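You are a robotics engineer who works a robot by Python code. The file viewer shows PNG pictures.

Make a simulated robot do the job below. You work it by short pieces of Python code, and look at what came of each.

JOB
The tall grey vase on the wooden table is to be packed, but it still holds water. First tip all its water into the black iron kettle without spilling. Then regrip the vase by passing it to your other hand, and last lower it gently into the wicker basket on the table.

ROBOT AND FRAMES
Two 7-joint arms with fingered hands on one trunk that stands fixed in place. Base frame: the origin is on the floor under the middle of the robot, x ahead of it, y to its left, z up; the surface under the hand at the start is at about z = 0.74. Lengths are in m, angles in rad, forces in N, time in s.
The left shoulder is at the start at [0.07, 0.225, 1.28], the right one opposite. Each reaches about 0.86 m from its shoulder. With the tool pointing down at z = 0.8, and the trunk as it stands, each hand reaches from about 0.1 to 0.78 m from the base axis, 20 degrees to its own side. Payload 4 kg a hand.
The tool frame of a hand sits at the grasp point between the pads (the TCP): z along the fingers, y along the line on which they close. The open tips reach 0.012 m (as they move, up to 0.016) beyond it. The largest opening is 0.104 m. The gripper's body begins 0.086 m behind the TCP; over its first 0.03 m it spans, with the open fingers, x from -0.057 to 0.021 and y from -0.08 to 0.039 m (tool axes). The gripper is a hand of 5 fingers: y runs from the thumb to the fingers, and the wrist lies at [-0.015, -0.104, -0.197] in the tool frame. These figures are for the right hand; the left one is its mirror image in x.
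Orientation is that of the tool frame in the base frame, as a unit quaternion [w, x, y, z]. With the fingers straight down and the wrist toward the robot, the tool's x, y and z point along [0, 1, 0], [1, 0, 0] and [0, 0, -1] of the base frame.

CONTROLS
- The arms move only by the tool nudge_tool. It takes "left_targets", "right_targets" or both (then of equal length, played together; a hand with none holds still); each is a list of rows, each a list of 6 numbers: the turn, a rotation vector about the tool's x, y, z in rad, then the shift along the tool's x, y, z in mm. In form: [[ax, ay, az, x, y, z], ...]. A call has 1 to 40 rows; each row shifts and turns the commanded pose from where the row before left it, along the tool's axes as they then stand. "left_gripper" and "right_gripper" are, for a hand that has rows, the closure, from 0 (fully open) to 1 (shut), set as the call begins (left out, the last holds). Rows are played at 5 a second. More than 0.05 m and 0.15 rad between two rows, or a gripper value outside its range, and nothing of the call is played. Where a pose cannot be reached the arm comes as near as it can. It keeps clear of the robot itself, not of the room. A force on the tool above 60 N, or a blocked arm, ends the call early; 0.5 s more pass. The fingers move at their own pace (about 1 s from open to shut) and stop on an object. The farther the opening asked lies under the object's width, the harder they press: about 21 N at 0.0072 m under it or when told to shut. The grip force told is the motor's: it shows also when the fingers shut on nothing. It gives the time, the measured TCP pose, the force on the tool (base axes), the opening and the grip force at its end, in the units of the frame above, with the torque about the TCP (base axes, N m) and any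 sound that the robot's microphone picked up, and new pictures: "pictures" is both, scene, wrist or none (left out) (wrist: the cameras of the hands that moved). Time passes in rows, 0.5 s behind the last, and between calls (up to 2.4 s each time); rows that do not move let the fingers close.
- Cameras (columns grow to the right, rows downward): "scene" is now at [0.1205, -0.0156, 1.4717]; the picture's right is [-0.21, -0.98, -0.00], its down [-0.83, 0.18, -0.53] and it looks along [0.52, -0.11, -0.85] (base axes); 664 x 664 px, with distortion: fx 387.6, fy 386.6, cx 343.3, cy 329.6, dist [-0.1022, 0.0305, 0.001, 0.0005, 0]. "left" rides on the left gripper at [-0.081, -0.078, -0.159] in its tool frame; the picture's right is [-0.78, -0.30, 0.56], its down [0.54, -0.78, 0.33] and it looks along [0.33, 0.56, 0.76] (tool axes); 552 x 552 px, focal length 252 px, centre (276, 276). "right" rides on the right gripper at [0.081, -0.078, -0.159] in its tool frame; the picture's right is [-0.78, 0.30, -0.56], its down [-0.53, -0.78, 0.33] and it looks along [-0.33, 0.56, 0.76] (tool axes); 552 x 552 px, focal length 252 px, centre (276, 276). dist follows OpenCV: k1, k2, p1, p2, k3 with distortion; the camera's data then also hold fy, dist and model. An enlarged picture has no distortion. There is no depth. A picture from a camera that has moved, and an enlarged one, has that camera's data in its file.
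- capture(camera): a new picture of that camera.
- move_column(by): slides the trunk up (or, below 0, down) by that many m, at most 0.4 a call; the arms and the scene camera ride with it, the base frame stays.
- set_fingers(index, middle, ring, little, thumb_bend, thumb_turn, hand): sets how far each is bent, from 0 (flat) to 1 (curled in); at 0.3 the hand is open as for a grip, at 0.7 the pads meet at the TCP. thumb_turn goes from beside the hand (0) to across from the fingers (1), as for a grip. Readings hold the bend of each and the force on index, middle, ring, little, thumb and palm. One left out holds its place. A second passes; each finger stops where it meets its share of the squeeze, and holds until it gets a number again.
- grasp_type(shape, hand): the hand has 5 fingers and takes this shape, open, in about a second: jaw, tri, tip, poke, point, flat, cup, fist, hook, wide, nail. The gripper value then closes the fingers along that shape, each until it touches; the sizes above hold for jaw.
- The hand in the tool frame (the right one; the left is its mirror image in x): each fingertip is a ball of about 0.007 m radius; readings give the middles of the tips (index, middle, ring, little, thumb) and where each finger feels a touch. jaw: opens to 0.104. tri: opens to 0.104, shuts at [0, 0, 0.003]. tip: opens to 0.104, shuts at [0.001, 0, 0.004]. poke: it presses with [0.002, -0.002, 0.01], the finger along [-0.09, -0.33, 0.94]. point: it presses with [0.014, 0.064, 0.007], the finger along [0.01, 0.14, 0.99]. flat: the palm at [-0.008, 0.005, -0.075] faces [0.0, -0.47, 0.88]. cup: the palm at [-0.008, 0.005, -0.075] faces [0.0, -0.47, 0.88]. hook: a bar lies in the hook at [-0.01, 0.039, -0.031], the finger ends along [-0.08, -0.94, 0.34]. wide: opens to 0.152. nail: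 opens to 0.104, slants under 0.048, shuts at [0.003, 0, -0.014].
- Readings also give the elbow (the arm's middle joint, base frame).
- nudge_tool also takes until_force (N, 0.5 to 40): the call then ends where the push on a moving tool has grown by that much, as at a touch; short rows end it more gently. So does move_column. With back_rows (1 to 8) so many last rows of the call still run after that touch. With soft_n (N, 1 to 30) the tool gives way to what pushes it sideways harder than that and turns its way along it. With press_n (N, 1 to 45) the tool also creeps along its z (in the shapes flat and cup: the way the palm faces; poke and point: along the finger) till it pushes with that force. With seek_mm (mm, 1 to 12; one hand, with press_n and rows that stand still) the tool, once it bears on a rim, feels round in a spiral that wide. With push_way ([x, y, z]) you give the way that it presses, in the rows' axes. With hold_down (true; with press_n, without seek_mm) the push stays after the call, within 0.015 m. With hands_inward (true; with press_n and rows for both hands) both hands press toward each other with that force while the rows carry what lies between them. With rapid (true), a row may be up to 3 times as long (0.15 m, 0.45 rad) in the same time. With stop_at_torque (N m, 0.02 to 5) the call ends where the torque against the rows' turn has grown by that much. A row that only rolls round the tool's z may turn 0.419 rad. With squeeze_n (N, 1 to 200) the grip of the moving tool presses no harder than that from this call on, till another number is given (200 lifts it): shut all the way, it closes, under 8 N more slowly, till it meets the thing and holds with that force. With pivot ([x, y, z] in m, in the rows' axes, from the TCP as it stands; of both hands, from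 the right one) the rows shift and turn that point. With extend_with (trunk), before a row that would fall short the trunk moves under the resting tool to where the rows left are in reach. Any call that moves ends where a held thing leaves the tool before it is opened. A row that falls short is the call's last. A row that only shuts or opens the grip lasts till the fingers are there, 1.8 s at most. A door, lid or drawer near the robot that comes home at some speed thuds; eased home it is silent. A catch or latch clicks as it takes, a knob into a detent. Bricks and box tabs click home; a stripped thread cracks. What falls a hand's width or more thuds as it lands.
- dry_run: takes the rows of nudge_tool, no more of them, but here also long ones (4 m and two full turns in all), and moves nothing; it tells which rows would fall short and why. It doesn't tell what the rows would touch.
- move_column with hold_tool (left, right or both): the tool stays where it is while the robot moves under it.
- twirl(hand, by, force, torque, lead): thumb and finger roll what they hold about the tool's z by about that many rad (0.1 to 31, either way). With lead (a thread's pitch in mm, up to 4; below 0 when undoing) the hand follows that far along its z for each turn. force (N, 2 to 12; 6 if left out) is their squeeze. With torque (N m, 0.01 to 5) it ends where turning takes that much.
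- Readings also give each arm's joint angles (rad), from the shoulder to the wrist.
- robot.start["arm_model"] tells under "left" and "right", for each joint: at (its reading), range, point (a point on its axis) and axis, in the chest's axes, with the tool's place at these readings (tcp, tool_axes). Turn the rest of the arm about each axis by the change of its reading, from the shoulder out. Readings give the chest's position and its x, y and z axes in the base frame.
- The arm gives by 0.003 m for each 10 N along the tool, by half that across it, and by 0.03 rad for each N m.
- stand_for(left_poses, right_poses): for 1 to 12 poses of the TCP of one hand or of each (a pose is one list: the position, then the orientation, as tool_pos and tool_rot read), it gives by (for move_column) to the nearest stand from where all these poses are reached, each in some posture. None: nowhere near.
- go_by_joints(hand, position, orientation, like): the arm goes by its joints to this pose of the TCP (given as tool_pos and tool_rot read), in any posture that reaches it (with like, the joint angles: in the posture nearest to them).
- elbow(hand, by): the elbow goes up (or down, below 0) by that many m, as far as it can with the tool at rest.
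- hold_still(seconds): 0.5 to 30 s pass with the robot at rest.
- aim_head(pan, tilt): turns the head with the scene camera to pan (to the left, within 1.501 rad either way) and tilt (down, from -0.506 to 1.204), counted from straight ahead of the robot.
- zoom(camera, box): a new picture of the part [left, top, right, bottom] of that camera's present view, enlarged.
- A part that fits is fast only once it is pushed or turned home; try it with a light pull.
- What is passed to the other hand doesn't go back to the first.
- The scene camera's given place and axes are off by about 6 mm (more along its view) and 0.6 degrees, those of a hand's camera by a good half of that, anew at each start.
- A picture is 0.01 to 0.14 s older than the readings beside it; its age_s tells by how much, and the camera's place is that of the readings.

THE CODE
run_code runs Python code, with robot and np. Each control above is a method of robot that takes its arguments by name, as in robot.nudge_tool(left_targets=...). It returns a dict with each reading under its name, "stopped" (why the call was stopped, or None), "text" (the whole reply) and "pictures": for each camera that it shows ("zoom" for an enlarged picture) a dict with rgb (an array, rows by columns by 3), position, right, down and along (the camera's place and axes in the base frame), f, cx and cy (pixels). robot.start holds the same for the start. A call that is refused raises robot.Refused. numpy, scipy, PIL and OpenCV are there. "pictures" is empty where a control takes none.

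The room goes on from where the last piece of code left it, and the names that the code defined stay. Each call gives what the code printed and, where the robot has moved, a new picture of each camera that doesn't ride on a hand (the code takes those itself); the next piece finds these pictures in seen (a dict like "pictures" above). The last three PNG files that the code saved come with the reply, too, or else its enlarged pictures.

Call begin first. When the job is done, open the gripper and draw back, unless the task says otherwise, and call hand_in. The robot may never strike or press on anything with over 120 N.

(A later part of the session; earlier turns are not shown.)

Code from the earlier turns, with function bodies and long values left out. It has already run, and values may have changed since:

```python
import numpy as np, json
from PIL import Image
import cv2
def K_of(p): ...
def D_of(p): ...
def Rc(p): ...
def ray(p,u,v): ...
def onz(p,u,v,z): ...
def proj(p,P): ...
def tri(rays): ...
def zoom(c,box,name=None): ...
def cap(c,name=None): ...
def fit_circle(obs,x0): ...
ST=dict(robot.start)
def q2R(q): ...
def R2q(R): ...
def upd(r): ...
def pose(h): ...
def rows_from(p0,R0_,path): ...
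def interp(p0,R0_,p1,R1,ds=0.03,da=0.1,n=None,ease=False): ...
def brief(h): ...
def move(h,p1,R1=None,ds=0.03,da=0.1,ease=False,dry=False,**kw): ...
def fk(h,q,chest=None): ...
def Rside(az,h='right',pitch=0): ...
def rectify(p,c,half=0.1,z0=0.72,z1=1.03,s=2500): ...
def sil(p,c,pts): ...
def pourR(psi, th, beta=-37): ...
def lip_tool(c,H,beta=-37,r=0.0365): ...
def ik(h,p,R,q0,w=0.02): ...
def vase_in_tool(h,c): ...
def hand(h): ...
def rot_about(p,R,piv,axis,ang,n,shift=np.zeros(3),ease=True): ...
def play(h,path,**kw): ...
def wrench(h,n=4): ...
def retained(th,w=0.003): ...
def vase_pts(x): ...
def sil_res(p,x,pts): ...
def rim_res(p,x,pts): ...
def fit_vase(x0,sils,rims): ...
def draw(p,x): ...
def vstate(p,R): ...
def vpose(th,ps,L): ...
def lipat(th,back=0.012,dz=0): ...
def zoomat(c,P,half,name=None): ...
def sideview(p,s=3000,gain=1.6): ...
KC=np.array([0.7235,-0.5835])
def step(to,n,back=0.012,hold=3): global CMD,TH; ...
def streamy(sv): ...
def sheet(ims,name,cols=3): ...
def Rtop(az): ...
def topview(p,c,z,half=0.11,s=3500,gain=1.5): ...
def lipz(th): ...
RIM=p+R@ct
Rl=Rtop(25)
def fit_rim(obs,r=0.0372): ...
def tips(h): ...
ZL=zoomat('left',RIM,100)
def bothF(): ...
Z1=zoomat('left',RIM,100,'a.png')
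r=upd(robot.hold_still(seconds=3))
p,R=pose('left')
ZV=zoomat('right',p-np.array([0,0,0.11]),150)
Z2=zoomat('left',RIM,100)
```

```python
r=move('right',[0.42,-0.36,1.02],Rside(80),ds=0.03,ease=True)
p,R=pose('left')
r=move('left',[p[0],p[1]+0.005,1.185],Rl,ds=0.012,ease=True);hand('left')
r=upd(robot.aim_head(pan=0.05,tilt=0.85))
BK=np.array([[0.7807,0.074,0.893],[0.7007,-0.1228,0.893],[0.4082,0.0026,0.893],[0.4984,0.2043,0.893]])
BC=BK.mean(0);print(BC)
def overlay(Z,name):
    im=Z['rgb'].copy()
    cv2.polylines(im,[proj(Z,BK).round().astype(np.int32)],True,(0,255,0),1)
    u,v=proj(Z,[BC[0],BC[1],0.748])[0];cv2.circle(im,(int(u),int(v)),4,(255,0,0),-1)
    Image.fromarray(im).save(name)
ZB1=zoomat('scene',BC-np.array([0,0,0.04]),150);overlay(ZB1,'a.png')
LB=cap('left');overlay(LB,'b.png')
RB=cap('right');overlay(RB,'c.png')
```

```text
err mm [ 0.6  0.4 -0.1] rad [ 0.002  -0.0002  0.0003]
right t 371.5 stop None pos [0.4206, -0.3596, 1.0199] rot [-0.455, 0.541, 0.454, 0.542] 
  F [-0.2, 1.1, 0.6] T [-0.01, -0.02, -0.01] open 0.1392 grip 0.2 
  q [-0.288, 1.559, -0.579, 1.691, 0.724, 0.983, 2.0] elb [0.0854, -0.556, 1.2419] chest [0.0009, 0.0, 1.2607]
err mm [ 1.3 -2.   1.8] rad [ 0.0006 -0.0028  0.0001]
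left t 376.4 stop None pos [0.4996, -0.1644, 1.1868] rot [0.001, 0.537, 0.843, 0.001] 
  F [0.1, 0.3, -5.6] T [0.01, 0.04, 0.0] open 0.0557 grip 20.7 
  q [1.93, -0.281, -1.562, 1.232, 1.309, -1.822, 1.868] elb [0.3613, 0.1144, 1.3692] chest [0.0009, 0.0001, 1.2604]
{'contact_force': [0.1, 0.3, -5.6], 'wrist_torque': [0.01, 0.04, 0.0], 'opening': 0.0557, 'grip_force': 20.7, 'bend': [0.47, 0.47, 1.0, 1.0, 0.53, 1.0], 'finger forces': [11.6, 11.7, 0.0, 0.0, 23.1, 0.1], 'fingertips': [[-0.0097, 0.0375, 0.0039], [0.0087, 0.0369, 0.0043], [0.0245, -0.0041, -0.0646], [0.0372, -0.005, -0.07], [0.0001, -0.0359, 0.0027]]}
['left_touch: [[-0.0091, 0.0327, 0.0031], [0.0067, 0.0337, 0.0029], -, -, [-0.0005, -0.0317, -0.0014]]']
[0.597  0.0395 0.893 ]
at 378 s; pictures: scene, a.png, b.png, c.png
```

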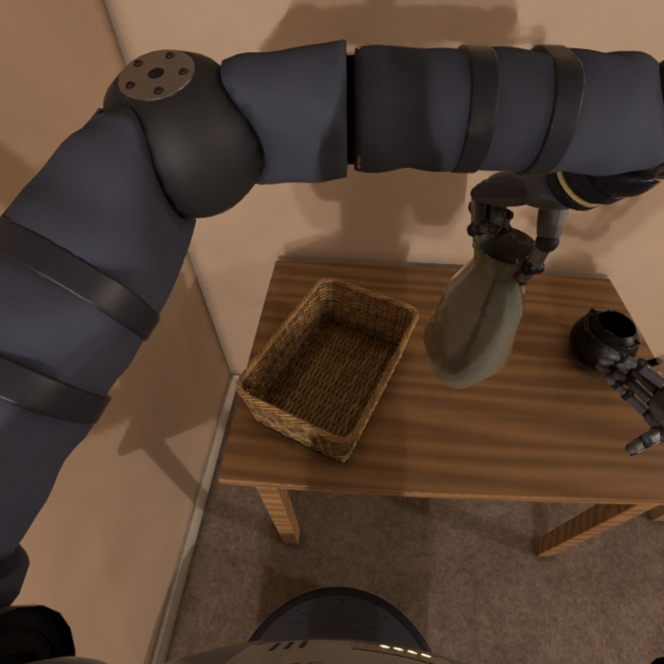

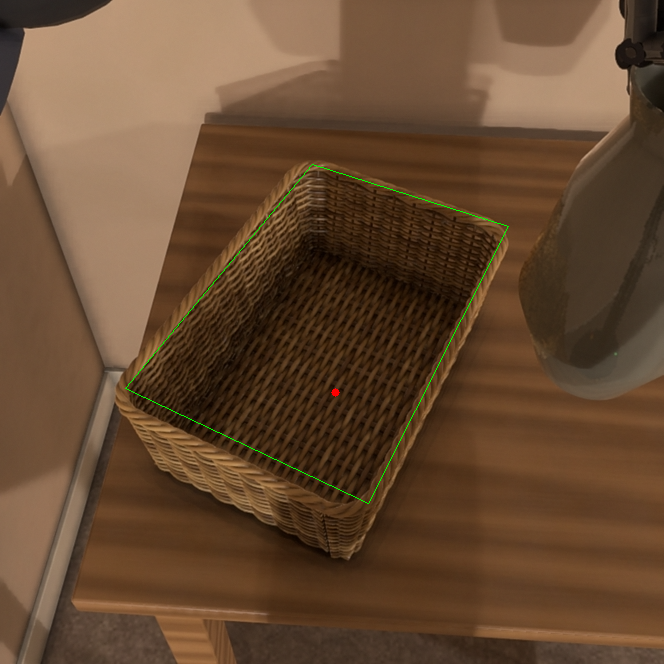

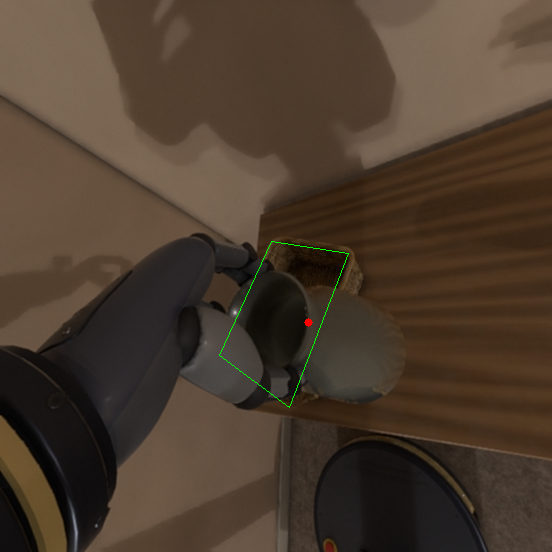

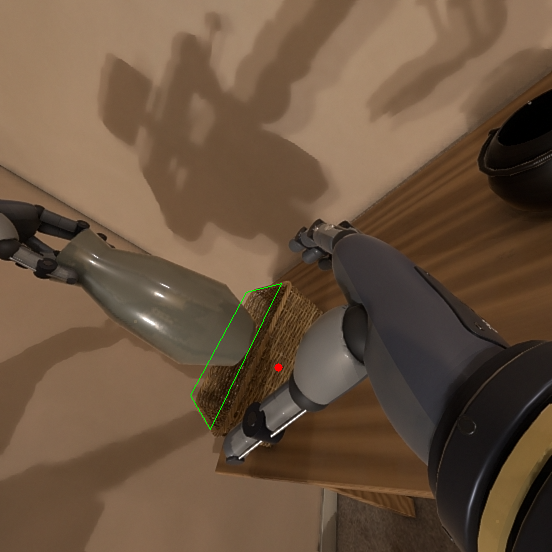

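```python
Rb=Rtop(-10)
r=move('left',[0.595,0.04,1.185],Rb,ds=0.012,da=0.05,ease=True);hand('left')
r=move('left',[0.595,0.04,1.10],Rb,ds=0.01,ease=True)
Z=zoomat('scene',BC,150);overlay(Z,'a.png')
r=move('left',[0.595,0.04,1.012],Rb,ds=0.006,until_force=3);hand('left')
Z=zoomat('scene',BC-np.array([0,0,0.03]),140);overlay(Z,'b.png')
LB=cap('left');overlay(LB,'c.png')
```

```text
err mm [-1.5  1.9  0. ] rad [ 0.0028 -0.0002  0.0004]
left t 383.7 stop None pos [0.5935, 0.0419, 1.185] rot [-0.001, 0.766, 0.643, 0.001] 
  F [0.4, 0.0, -5.6] T [0.0, 0.02, 0.03] open 0.0554 grip 20.9 
  q [1.827, 0.461, -1.538, 1.646, 1.258, -1.365, 1.051] elb [0.3627, 0.3537, 1.3388] chest [0.0008, 0.0, 1.2613]
{'contact_force': [0.4, 0.0, -5.6], 'wrist_torque': [0.0, 0.02, 0.03], 'opening': 0.0554, 'grip_force': 20.9, 'bend': [0.47, 0.47, 1.0, 1.0, 0.53, 1.0], 'finger forces': [11.7, 11.1, 0.0, 0.0, 22.7, 0.0], 'fingertips': [[-0.0097, 0.0375, 0.0039], [0.0087, 0.0369, 0.0043], [0.0245, -0.0041, -0.0646], [0.0372, -0.005, -0.07], [0.0001, -0.0359, 0.0027]]}
['left_touch: [[-0.0083, 0.0315, 0.0027], [0.0067, 0.0327, 0.0022], -, -, [-0.0005, -0.0318, -0.0016]]']
err mm [-0.8 -0.9 -1. ] rad [-0.0082  0.0036  0.0004]
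left t 386.6 stop None pos [0.5942, 0.0391, 1.099] rot [0.002, 0.766, 0.643, -0.004] 
  F [-1.0, 0.1, -5.4] T [0.0, 0.04, -0.01] open 0.0554 grip 20.8 
  q [1.705, 0.475, -1.627, 1.702, 1.114, -1.253, 1.148] elb [0.3689, 0.3586, 1.2969] chest [0.0017, 0.0004, 1.2589]
err mm [1.8 0.6 1.6] rad [ 0.0041 -0.0018 -0.0012]
left t 390.6 stop None pos [0.5968, 0.0406, 1.0136] rot [-0.001, 0.766, 0.642, 0.002] 
  F [0.4, 0.2, -6.2] T [-0.02, 0.03, -0.04] open 0.0554 grip 21.0 
  q [1.58, 0.468, -1.721, 1.7, 0.942, -1.152, 1.237] elb [0.3739, 0.356, 1.2579] chest [0.0012, -0.0006, 1.2569]
{'contact_force': [0.4, 0.2, -6.2], 'wrist_torque': [-0.02, 0.03, -0.04], 'opening': 0.0554, 'grip_force': 21.0, 'bend': [0.47, 0.47, 1.0, 1.0, 0.53, 1.0], 'finger forces': [11.8, 11.2, 0.1, 0.0, 22.8, 0.0], 'fingertips': [[-0.0097, 0.0375, 0.0039], [0.0087, 0.0369, 0.0043], [0.0245, -0.0041, -0.0646], [0.0372, -0.005, -0.07], [0.0001, -0.0359, 0.0027]]}
['left_touch: [[-0.0089, 0.0319, 0.0022], [0.0071, 0.0329, 0.0037], -, -, [-0.0006, -0.0318, -0.0023]]']
at 391 s; pictures: scene, a.png, b.png, c.png
```

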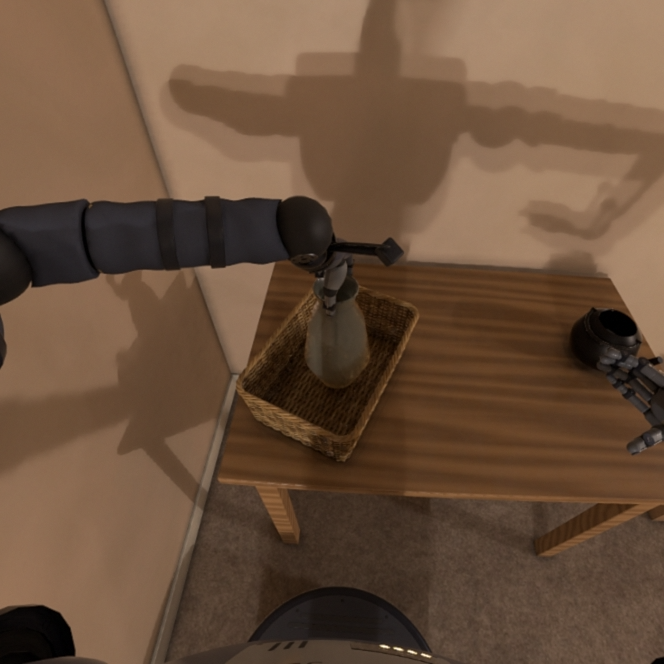

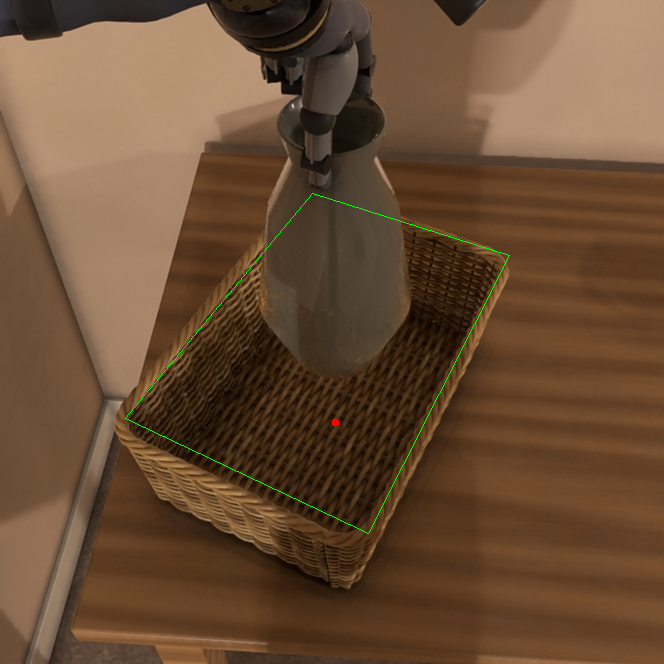

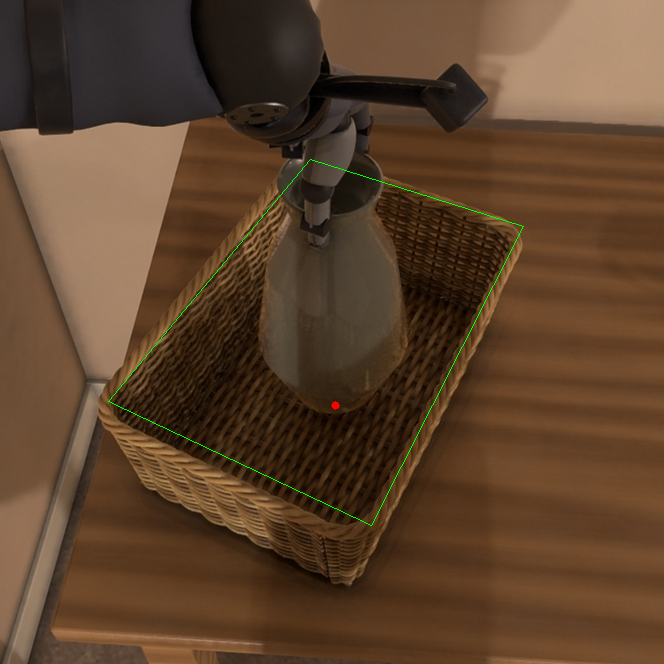

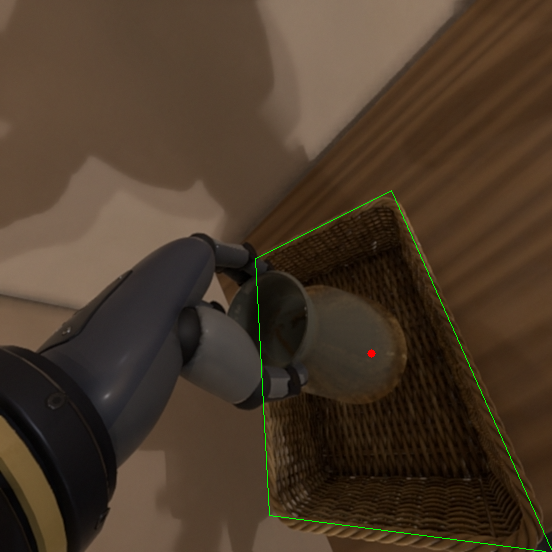

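```python
r=upd(robot.nudge_tool(left_targets=[[0,0,0,0,0,1.5]]*32,until_force=3));print(r['stopped']);brief('left')
r=upd(robot.hold_still(seconds=1.5));bothF();hand('left')
for i in range(6):
    if ST['left_mean force'][2]>-1.0:break
    r=upd(robot.nudge_tool(left_targets=[[0,0,0,0,0,0.8]]+[[0]*6]*4));print(ST['left_tool_pos']);bothF()
hand('left')
Z=zoomat('scene',BC-np.array([0,0,0.03]),140,'a.png')
```

```text
stopped in row 24 (left hand): the force on the tool changed by as much as was asked; the commanded pose now lies on the row's line, as far along as the tool got
left t 395.9 stop stopped in row 24 (left hand): the force on the tool changed by as much as was asked; the commanded pose now lies on the row's line, as far along as the tool got pos [0.5962, 0.0408, 0.9816] rot [-0.001, 0.766, 0.642, 0.001] 
  F [-0.7, 0.3, -4.7] T [0.04, 0.04, 0.01] open 0.0552 grip 20.7 
  q [1.497, 0.456, -1.738, 1.67, 0.859, -1.114, 1.26] elb [0.374, 0.3484, 1.2407] chest [-0.0004, -0.0017, 1.2655]
L [0.35, -0.16, -4.29] R [-0.02, 0.19, 0.14] None
{'contact_force': [0.5, 0.2, -4.8], 'wrist_torque': [0.01, 0.05, 0.0], 'opening': 0.0552, 'grip_force': 20.2, 'bend': [0.47, 0.47, 1.0, 1.0, 0.53, 1.0], 'finger forces': [12.2, 11.4, 0.0, 0.1, 23.2, 0.0], 'fingertips': [[-0.0097, 0.0375, 0.0039], [0.0087, 0.0369, 0.0043], [0.0245, -0.0041, -0.0646], [0.0372, -0.005, -0.07], [0.0001, -0.0359, 0.0027]]}
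['left_touch: [[-0.0091, 0.0324, 0.0029], [0.0071, 0.0329, 0.0029], -, -, [-0.0008, -0.0313, -0.0019]]']
[0.5959, 0.0406, 0.9815]
L [-0.06, -0.19, -2.9] R [-0.2, 0.12, -0.17] None
[0.5958, 0.0407, 0.9815]
L [0.49, -0.15, -1.88] R [-0.15, -0.13, 0.09] None
[0.5958, 0.0408, 0.9812]
L [0.55, -0.51, 0.06] R [-0.07, -0.2, 0.09] None
{'contact_force': [1.0, -0.4, 0.1], 'wrist_torque': [-0.01, 0.08, 0.0], 'opening': 0.0552, 'grip_force': 20.9, 'bend': [0.47, 0.47, 1.0, 1.0, 0.53, 1.0], 'finger forces': [11.7, 12.2, 0.1, 0.1, 23.0, 0.0], 'fingertips': [[-0.0097, 0.0375, 0.0039], [0.0087, 0.0369, 0.0043], [0.0245, -0.0041, -0.0646], [0.0372, -0.005, -0.07], [0.0009, -0.0369, 0.002]]}
['left_touch: [[-0.0089, 0.0317, 0.0025], [0.0078, 0.0323, 0.0018], -, -, [0.0004, -0.032, -0.0005]]']
at 401 s; pictures: scene, a.png
```

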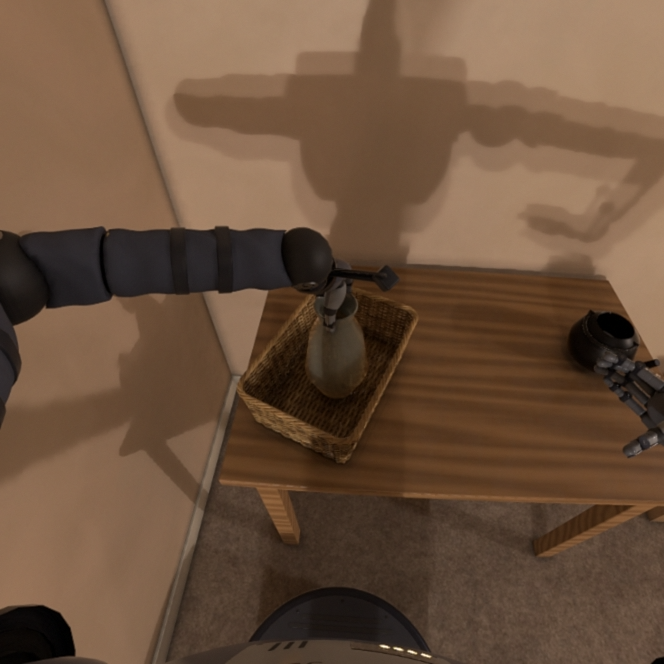

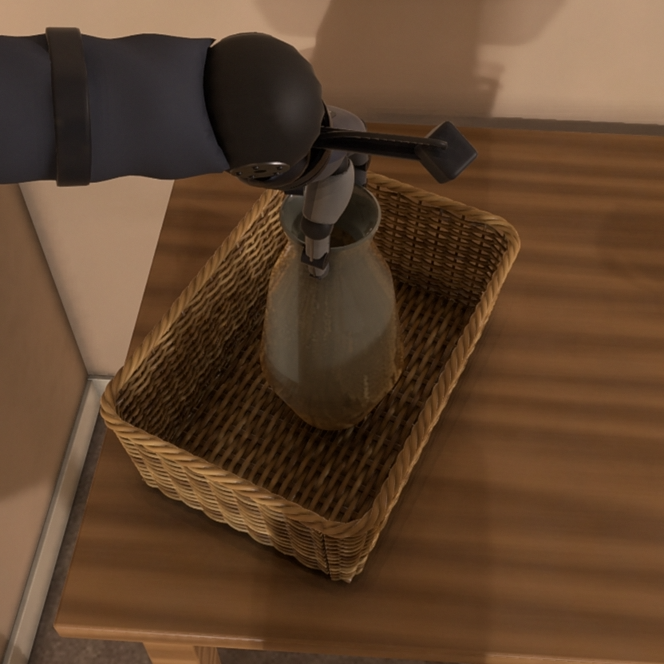

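```python
r=upd(robot.nudge_tool(left_targets=[[0]*6]*4,left_gripper=1.0,squeeze_n=3));bothF()
r=upd(robot.nudge_tool(left_targets=[[0]*6]*4,left_gripper=0.3));bothF();hand('left')
r=upd(robot.nudge_tool(left_targets=[[0]*6]*4,left_gripper=0.0));bothF();hand('left')
r=upd(robot.nudge_tool(left_targets=[[0,0,0,0,0,-5]]*8+[[0,0,0,0,0,-15]]*7));hand('left');print(r['stopped'])
LV=cap('left');
ZLV=zoomat('left',[0.596,0.04,0.9],130,'a.png')
r=move('left',[0.48,0.22,1.2],Rtop(0),ds=0.025,ease=True)
r=move('right',[0.45,-0.45,1.18],Rtop(0),ds=0.025,da=0.1,ease=True,dry=True)
r=upd(robot.aim_head(pan=-0.216,tilt=1.014))
Z=zoomat('scene',BC-np.array([0,0,0.03]),130,'b.png')
```

```text
L [0.59, -0.01, 1.14] R [-0.19, 0.08, -0.03] None
L [0.71, -0.07, -0.88] R [-0.11, 0.06, -0.12] None
{'contact_force': [1.4, -0.2, -0.9], 'wrist_torque': [-0.01, -0.03, 0.0], 'opening': 0.0731, 'grip_force': 0.0, 'bend': [0.41, 0.42, 0.95, 0.96, 0.42, 0.99], 'finger forces': [0.8, 0.1, 0.0, 0.0, 0.1, 0.1], 'fingertips': [[-0.0091, 0.0444, 0.0038], [0.0083, 0.0441, 0.0036], [0.0257, -0.0074, -0.0554], [0.0358, -0.0083, -0.0616], [0.0007, -0.0453, 0.0028]]}
['left_touch: [[-0.009, 0.0409, -0.0168], -, -, -, -]']
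L [-0.03, 0.09, 0.0] R [0.09, 0.02, 0.0] None
{'contact_force': [0.7, 0.4, 0.0], 'wrist_torque': [-0.01, 0.01, -0.01], 'opening': 0.098, 'grip_force': 0.1, 'bend': [0.3, 0.3, 0.95, 0.96, 0.35, 0.97], 'finger forces': [0.1, 0.0, 0.0, 0.0, 0.0, 0.1], 'fingertips': [[-0.0087, 0.0588, 0.0038], [0.0083, 0.0588, 0.0035], [0.0257, -0.0074, -0.0554], [0.0358, -0.0083, -0.0616], [0.0, -0.0599, 0.0009]]}
[]
{'contact_force': [0.0, 0.0, 0.8], 'wrist_torque': [0.01, -0.01, 0.0], 'opening': 0.098, 'grip_force': 0.0, 'bend': [0.3, 0.3, 0.95, 0.96, 0.35, 0.97], 'finger forces': [0.1, 0.0, 0.0, 0.0, 0.0, 0.0], 'fingertips': [[-0.0087, 0.0588, 0.0038], [0.0083, 0.0588, 0.0035], [0.0257, -0.0074, -0.0554], [0.0358, -0.0083, -0.0616], [0.0, -0.0599, 0.0009]]}
[]
None
t: 417.8
left_tool_pos: [0.5029, 0.1822, 1.184]
left_tool_rot: [0.003, 0.721, 0.693, 0.004]
left_contact_force: [0.2, 0.5, -0.2]
left_wrist_torque: [0.0, 0.05, 0.02]
left_opening: 0.098
left_grip_force: 0.1
left_shape: tri
left_bend: [0.3, 0.3, 0.95, 0.96, 0.35, 0.97]
left_finger forces: [0.0, 0.0, 0.0, 0.0, 0.1, 0.0]
left_fingertips: [[-0.0087, 0.0588, 0.0038], [0.0083, 0.0588, 0.0035], [0.0257, -0.0074, -0.0554], [0.0358, -0.0083, -0.0616], [0.0, -0.0599, 0.0009]]
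left_joint angles: [1.841, 0.944, -1.496, 2.129, 1.262, -1.468, 1.157]
left_elbow: [0.2705, 0.4812, 1.3235]
right_tool_pos: [0.4202, -0.3593, 1.02]
right_tool_rot: [-0.454, 0.541, 0.455, 0.543]
right_contact_force: [-0.3, 0.2, -0.3]
right_wrist_torque: [-0.05, 0.0, 0.0]
right_opening: 0.1392
right_grip_force: 0.0
right_shape: wide
right_bend: [0.2, 0.21, 0.19, 0.08, 0.0, 1.0]
right_finger forces: [0.0, 0.0, 0.0, 0.0, 0.0, 0.0]
right_fingertips: [[0.0061, 0.0747, -0.0085], [-0.0113, 0.0747, -0.0071], [-0.0269, 0.0761, -0.0103], [-0.0442, 0.0721, -0.0311], [-0.0004, -0.0756, -0.0078]]
right_joint angles: [-0.281, 1.525, -0.574, 1.67, 0.689, 0.976, 2.016]
right_elbow: [0.0768, -0.5551, 1.2395]
left joints allow a turn about the tool's z of: [3.665, -2.443]
the left forearm leant on something, up to 17 N
trunk travel left (down, up): [-0.762, 0.178]
chest position: [-0.0006, -0.0001, 1.2687]
chest axes: [[1.0, 0.0, -0.0001], [0.0, 1.0, 0.0005], [0.0001, -0.0005, 1.0]]
head pan, tilt: [0.052, 0.85]
stops so far: 1
stopped in row 12 (left hand): the arm was blocked (forearm on something outside); the commanded pose is now the measured one
err mm [ 22.9 -37.8 -16. ] rad [ 0.0014 -0.0099 -0.0396]
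left t 417.8 stop stopped in row 12 (left hand): the arm was blocked (forearm on something outside); the commanded pose is now the measured one pos [0.5029, 0.1822, 1.184] rot [0.003, 0.721, 0.693, 0.004] 
  F [0.2, 0.5, -0.2] T [0.0, 0.05, 0.02] open 0.098 grip 0.1 
  q [1.841, 0.944, -1.496, 2.129, 1.262, -1.468, 1.157] elb [0.2705, 0.4812, 1.3235] chest [-0.0006, -0.0001, 1.2687]
every row is in reach
right fingertips at the last pose, as now bent (base frame): [[0.526, -0.444, 1.187], [0.526, -0.461, 1.186], [0.527, -0.477, 1.189], [0.523, -0.494, 1.21], [0.375, -0.451, 1.187]]
at 420 s; pictures: scene, a.png, b.png
```

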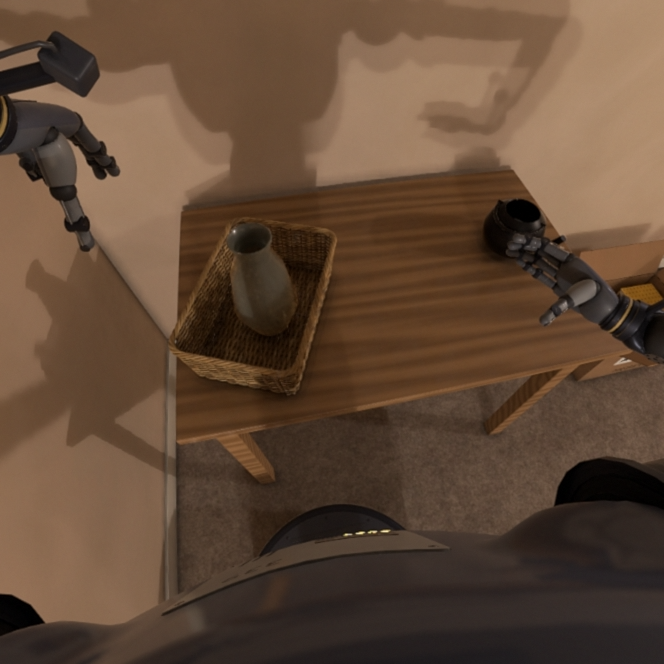

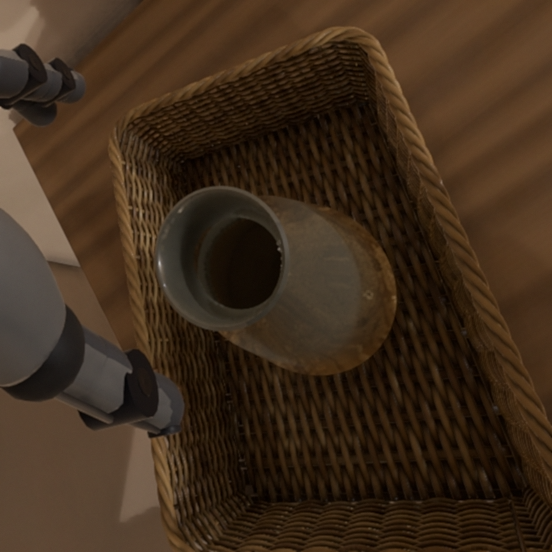

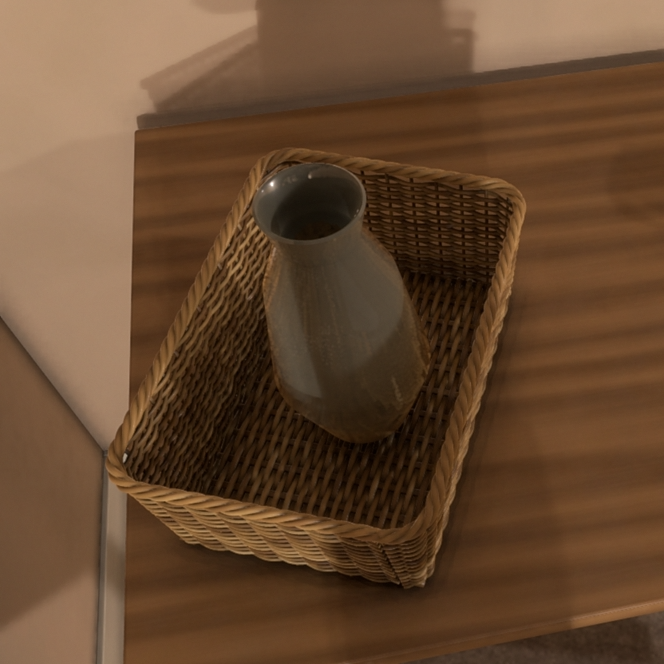

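```python
r=move('left',[0.585,0.085,1.18],Rtop(-3),ds=0.012,ease=True);print([l for l in r['text'].split('\n') if 'leant' in l or 'stop' in l])
r=move('right',[0.40,-0.36,1.10],Rside(70),ds=0.02,ease=True);print([l for l in r['text'].split('\n') if 'leant' in l or 'stop' in l])
r=upd(robot.aim_head(pan=1.15,tilt=0.45));Image.fromarray(r['pictures']['scene']['rgb']).save('a.png')
r=upd(robot.aim_head(pan=-0.216,tilt=1.014))
r=upd(robot.hold_still(seconds=3));print([l for l in r['text'].split('\n') if 'leant' in l or 'stop' in l]);bothF()
ZE=zoom('scene',[380,160,580,360],'b.png')
ZK=zoomat('right',np.r_[KC,0.8],80,'c.png')
print(proj(ZE,[[0.7215,-0.581,0.855],[0.632,-0.647,0.841]]))
```

```text
err mm [-0.3  0.5  0. ] rad [0.0058 0.0055 0.0015]
left t 425.0 stop None pos [0.5847, 0.0855, 1.18] rot [-0.004, 0.725, 0.689, 0.0] 
  F [0.3, 0.7, 1.6] T [0.05, -0.02, -0.02] open 0.098 grip 0.0 
  q [1.805, 0.56, -1.531, 1.742, 1.211, -1.435, 1.154] elb [0.3504, 0.3864, 1.3354] chest [0.0, -0.0002, 1.2667]
['stops so far: 1']
err mm [-0.3  0.2 -1.1] rad [-0.0005  0.0031  0.0041]
right t 427.6 stop None pos [0.3997, -0.3598, 1.0989] rot [-0.407, 0.579, 0.406, 0.577] 
  F [0.0, -0.3, 0.3] T [0.0, 0.03, 0.02] open 0.1392 grip 0.2 
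  q [-0.232, 1.943, -0.857, 2.014, 1.244, 1.147, 1.67] elb [0.1076, -0.5351, 1.3669] chest [-0.0001, -0.0, 1.2667]
['stops so far: 1']
['stops so far: 1']
L [0.12, 0.11, 0.06] R [0.16, -0.05, 0.11] None
[[463.1135 178.9635]
 [598.852  264.8076]]
at 436 s; pictures: scene, a.png, b.png, c.png
```

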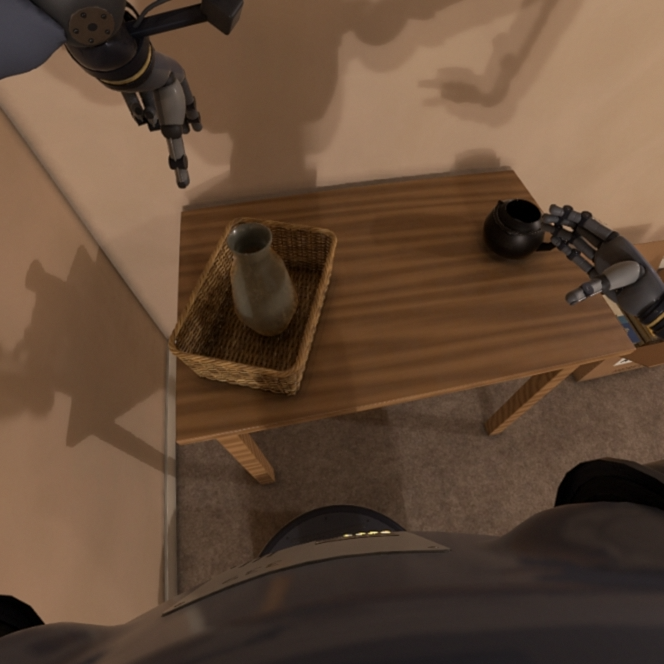

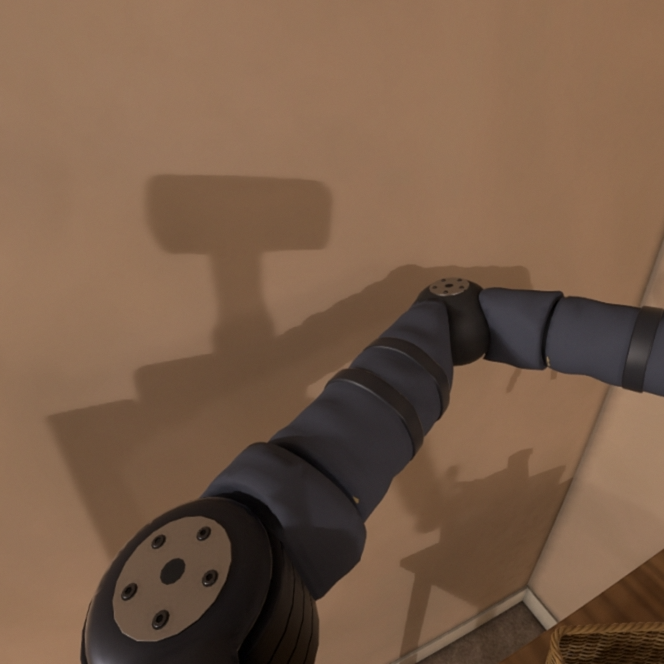

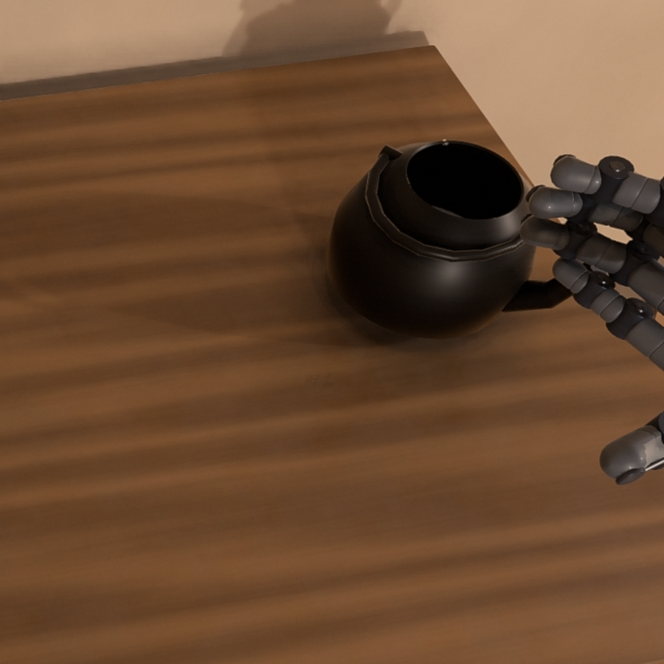

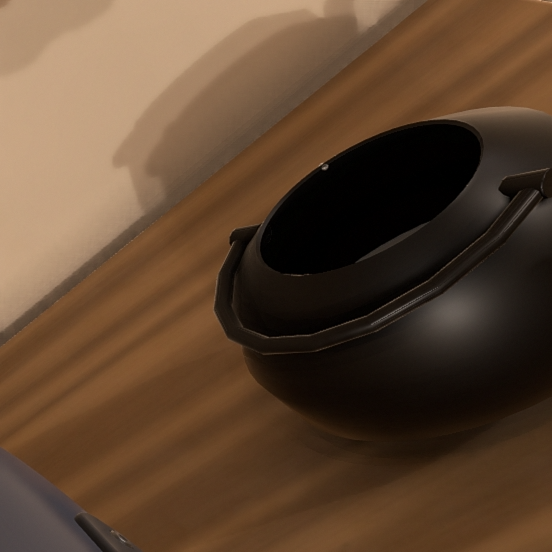

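Request:
hand_in()

```text
Handed in.
```

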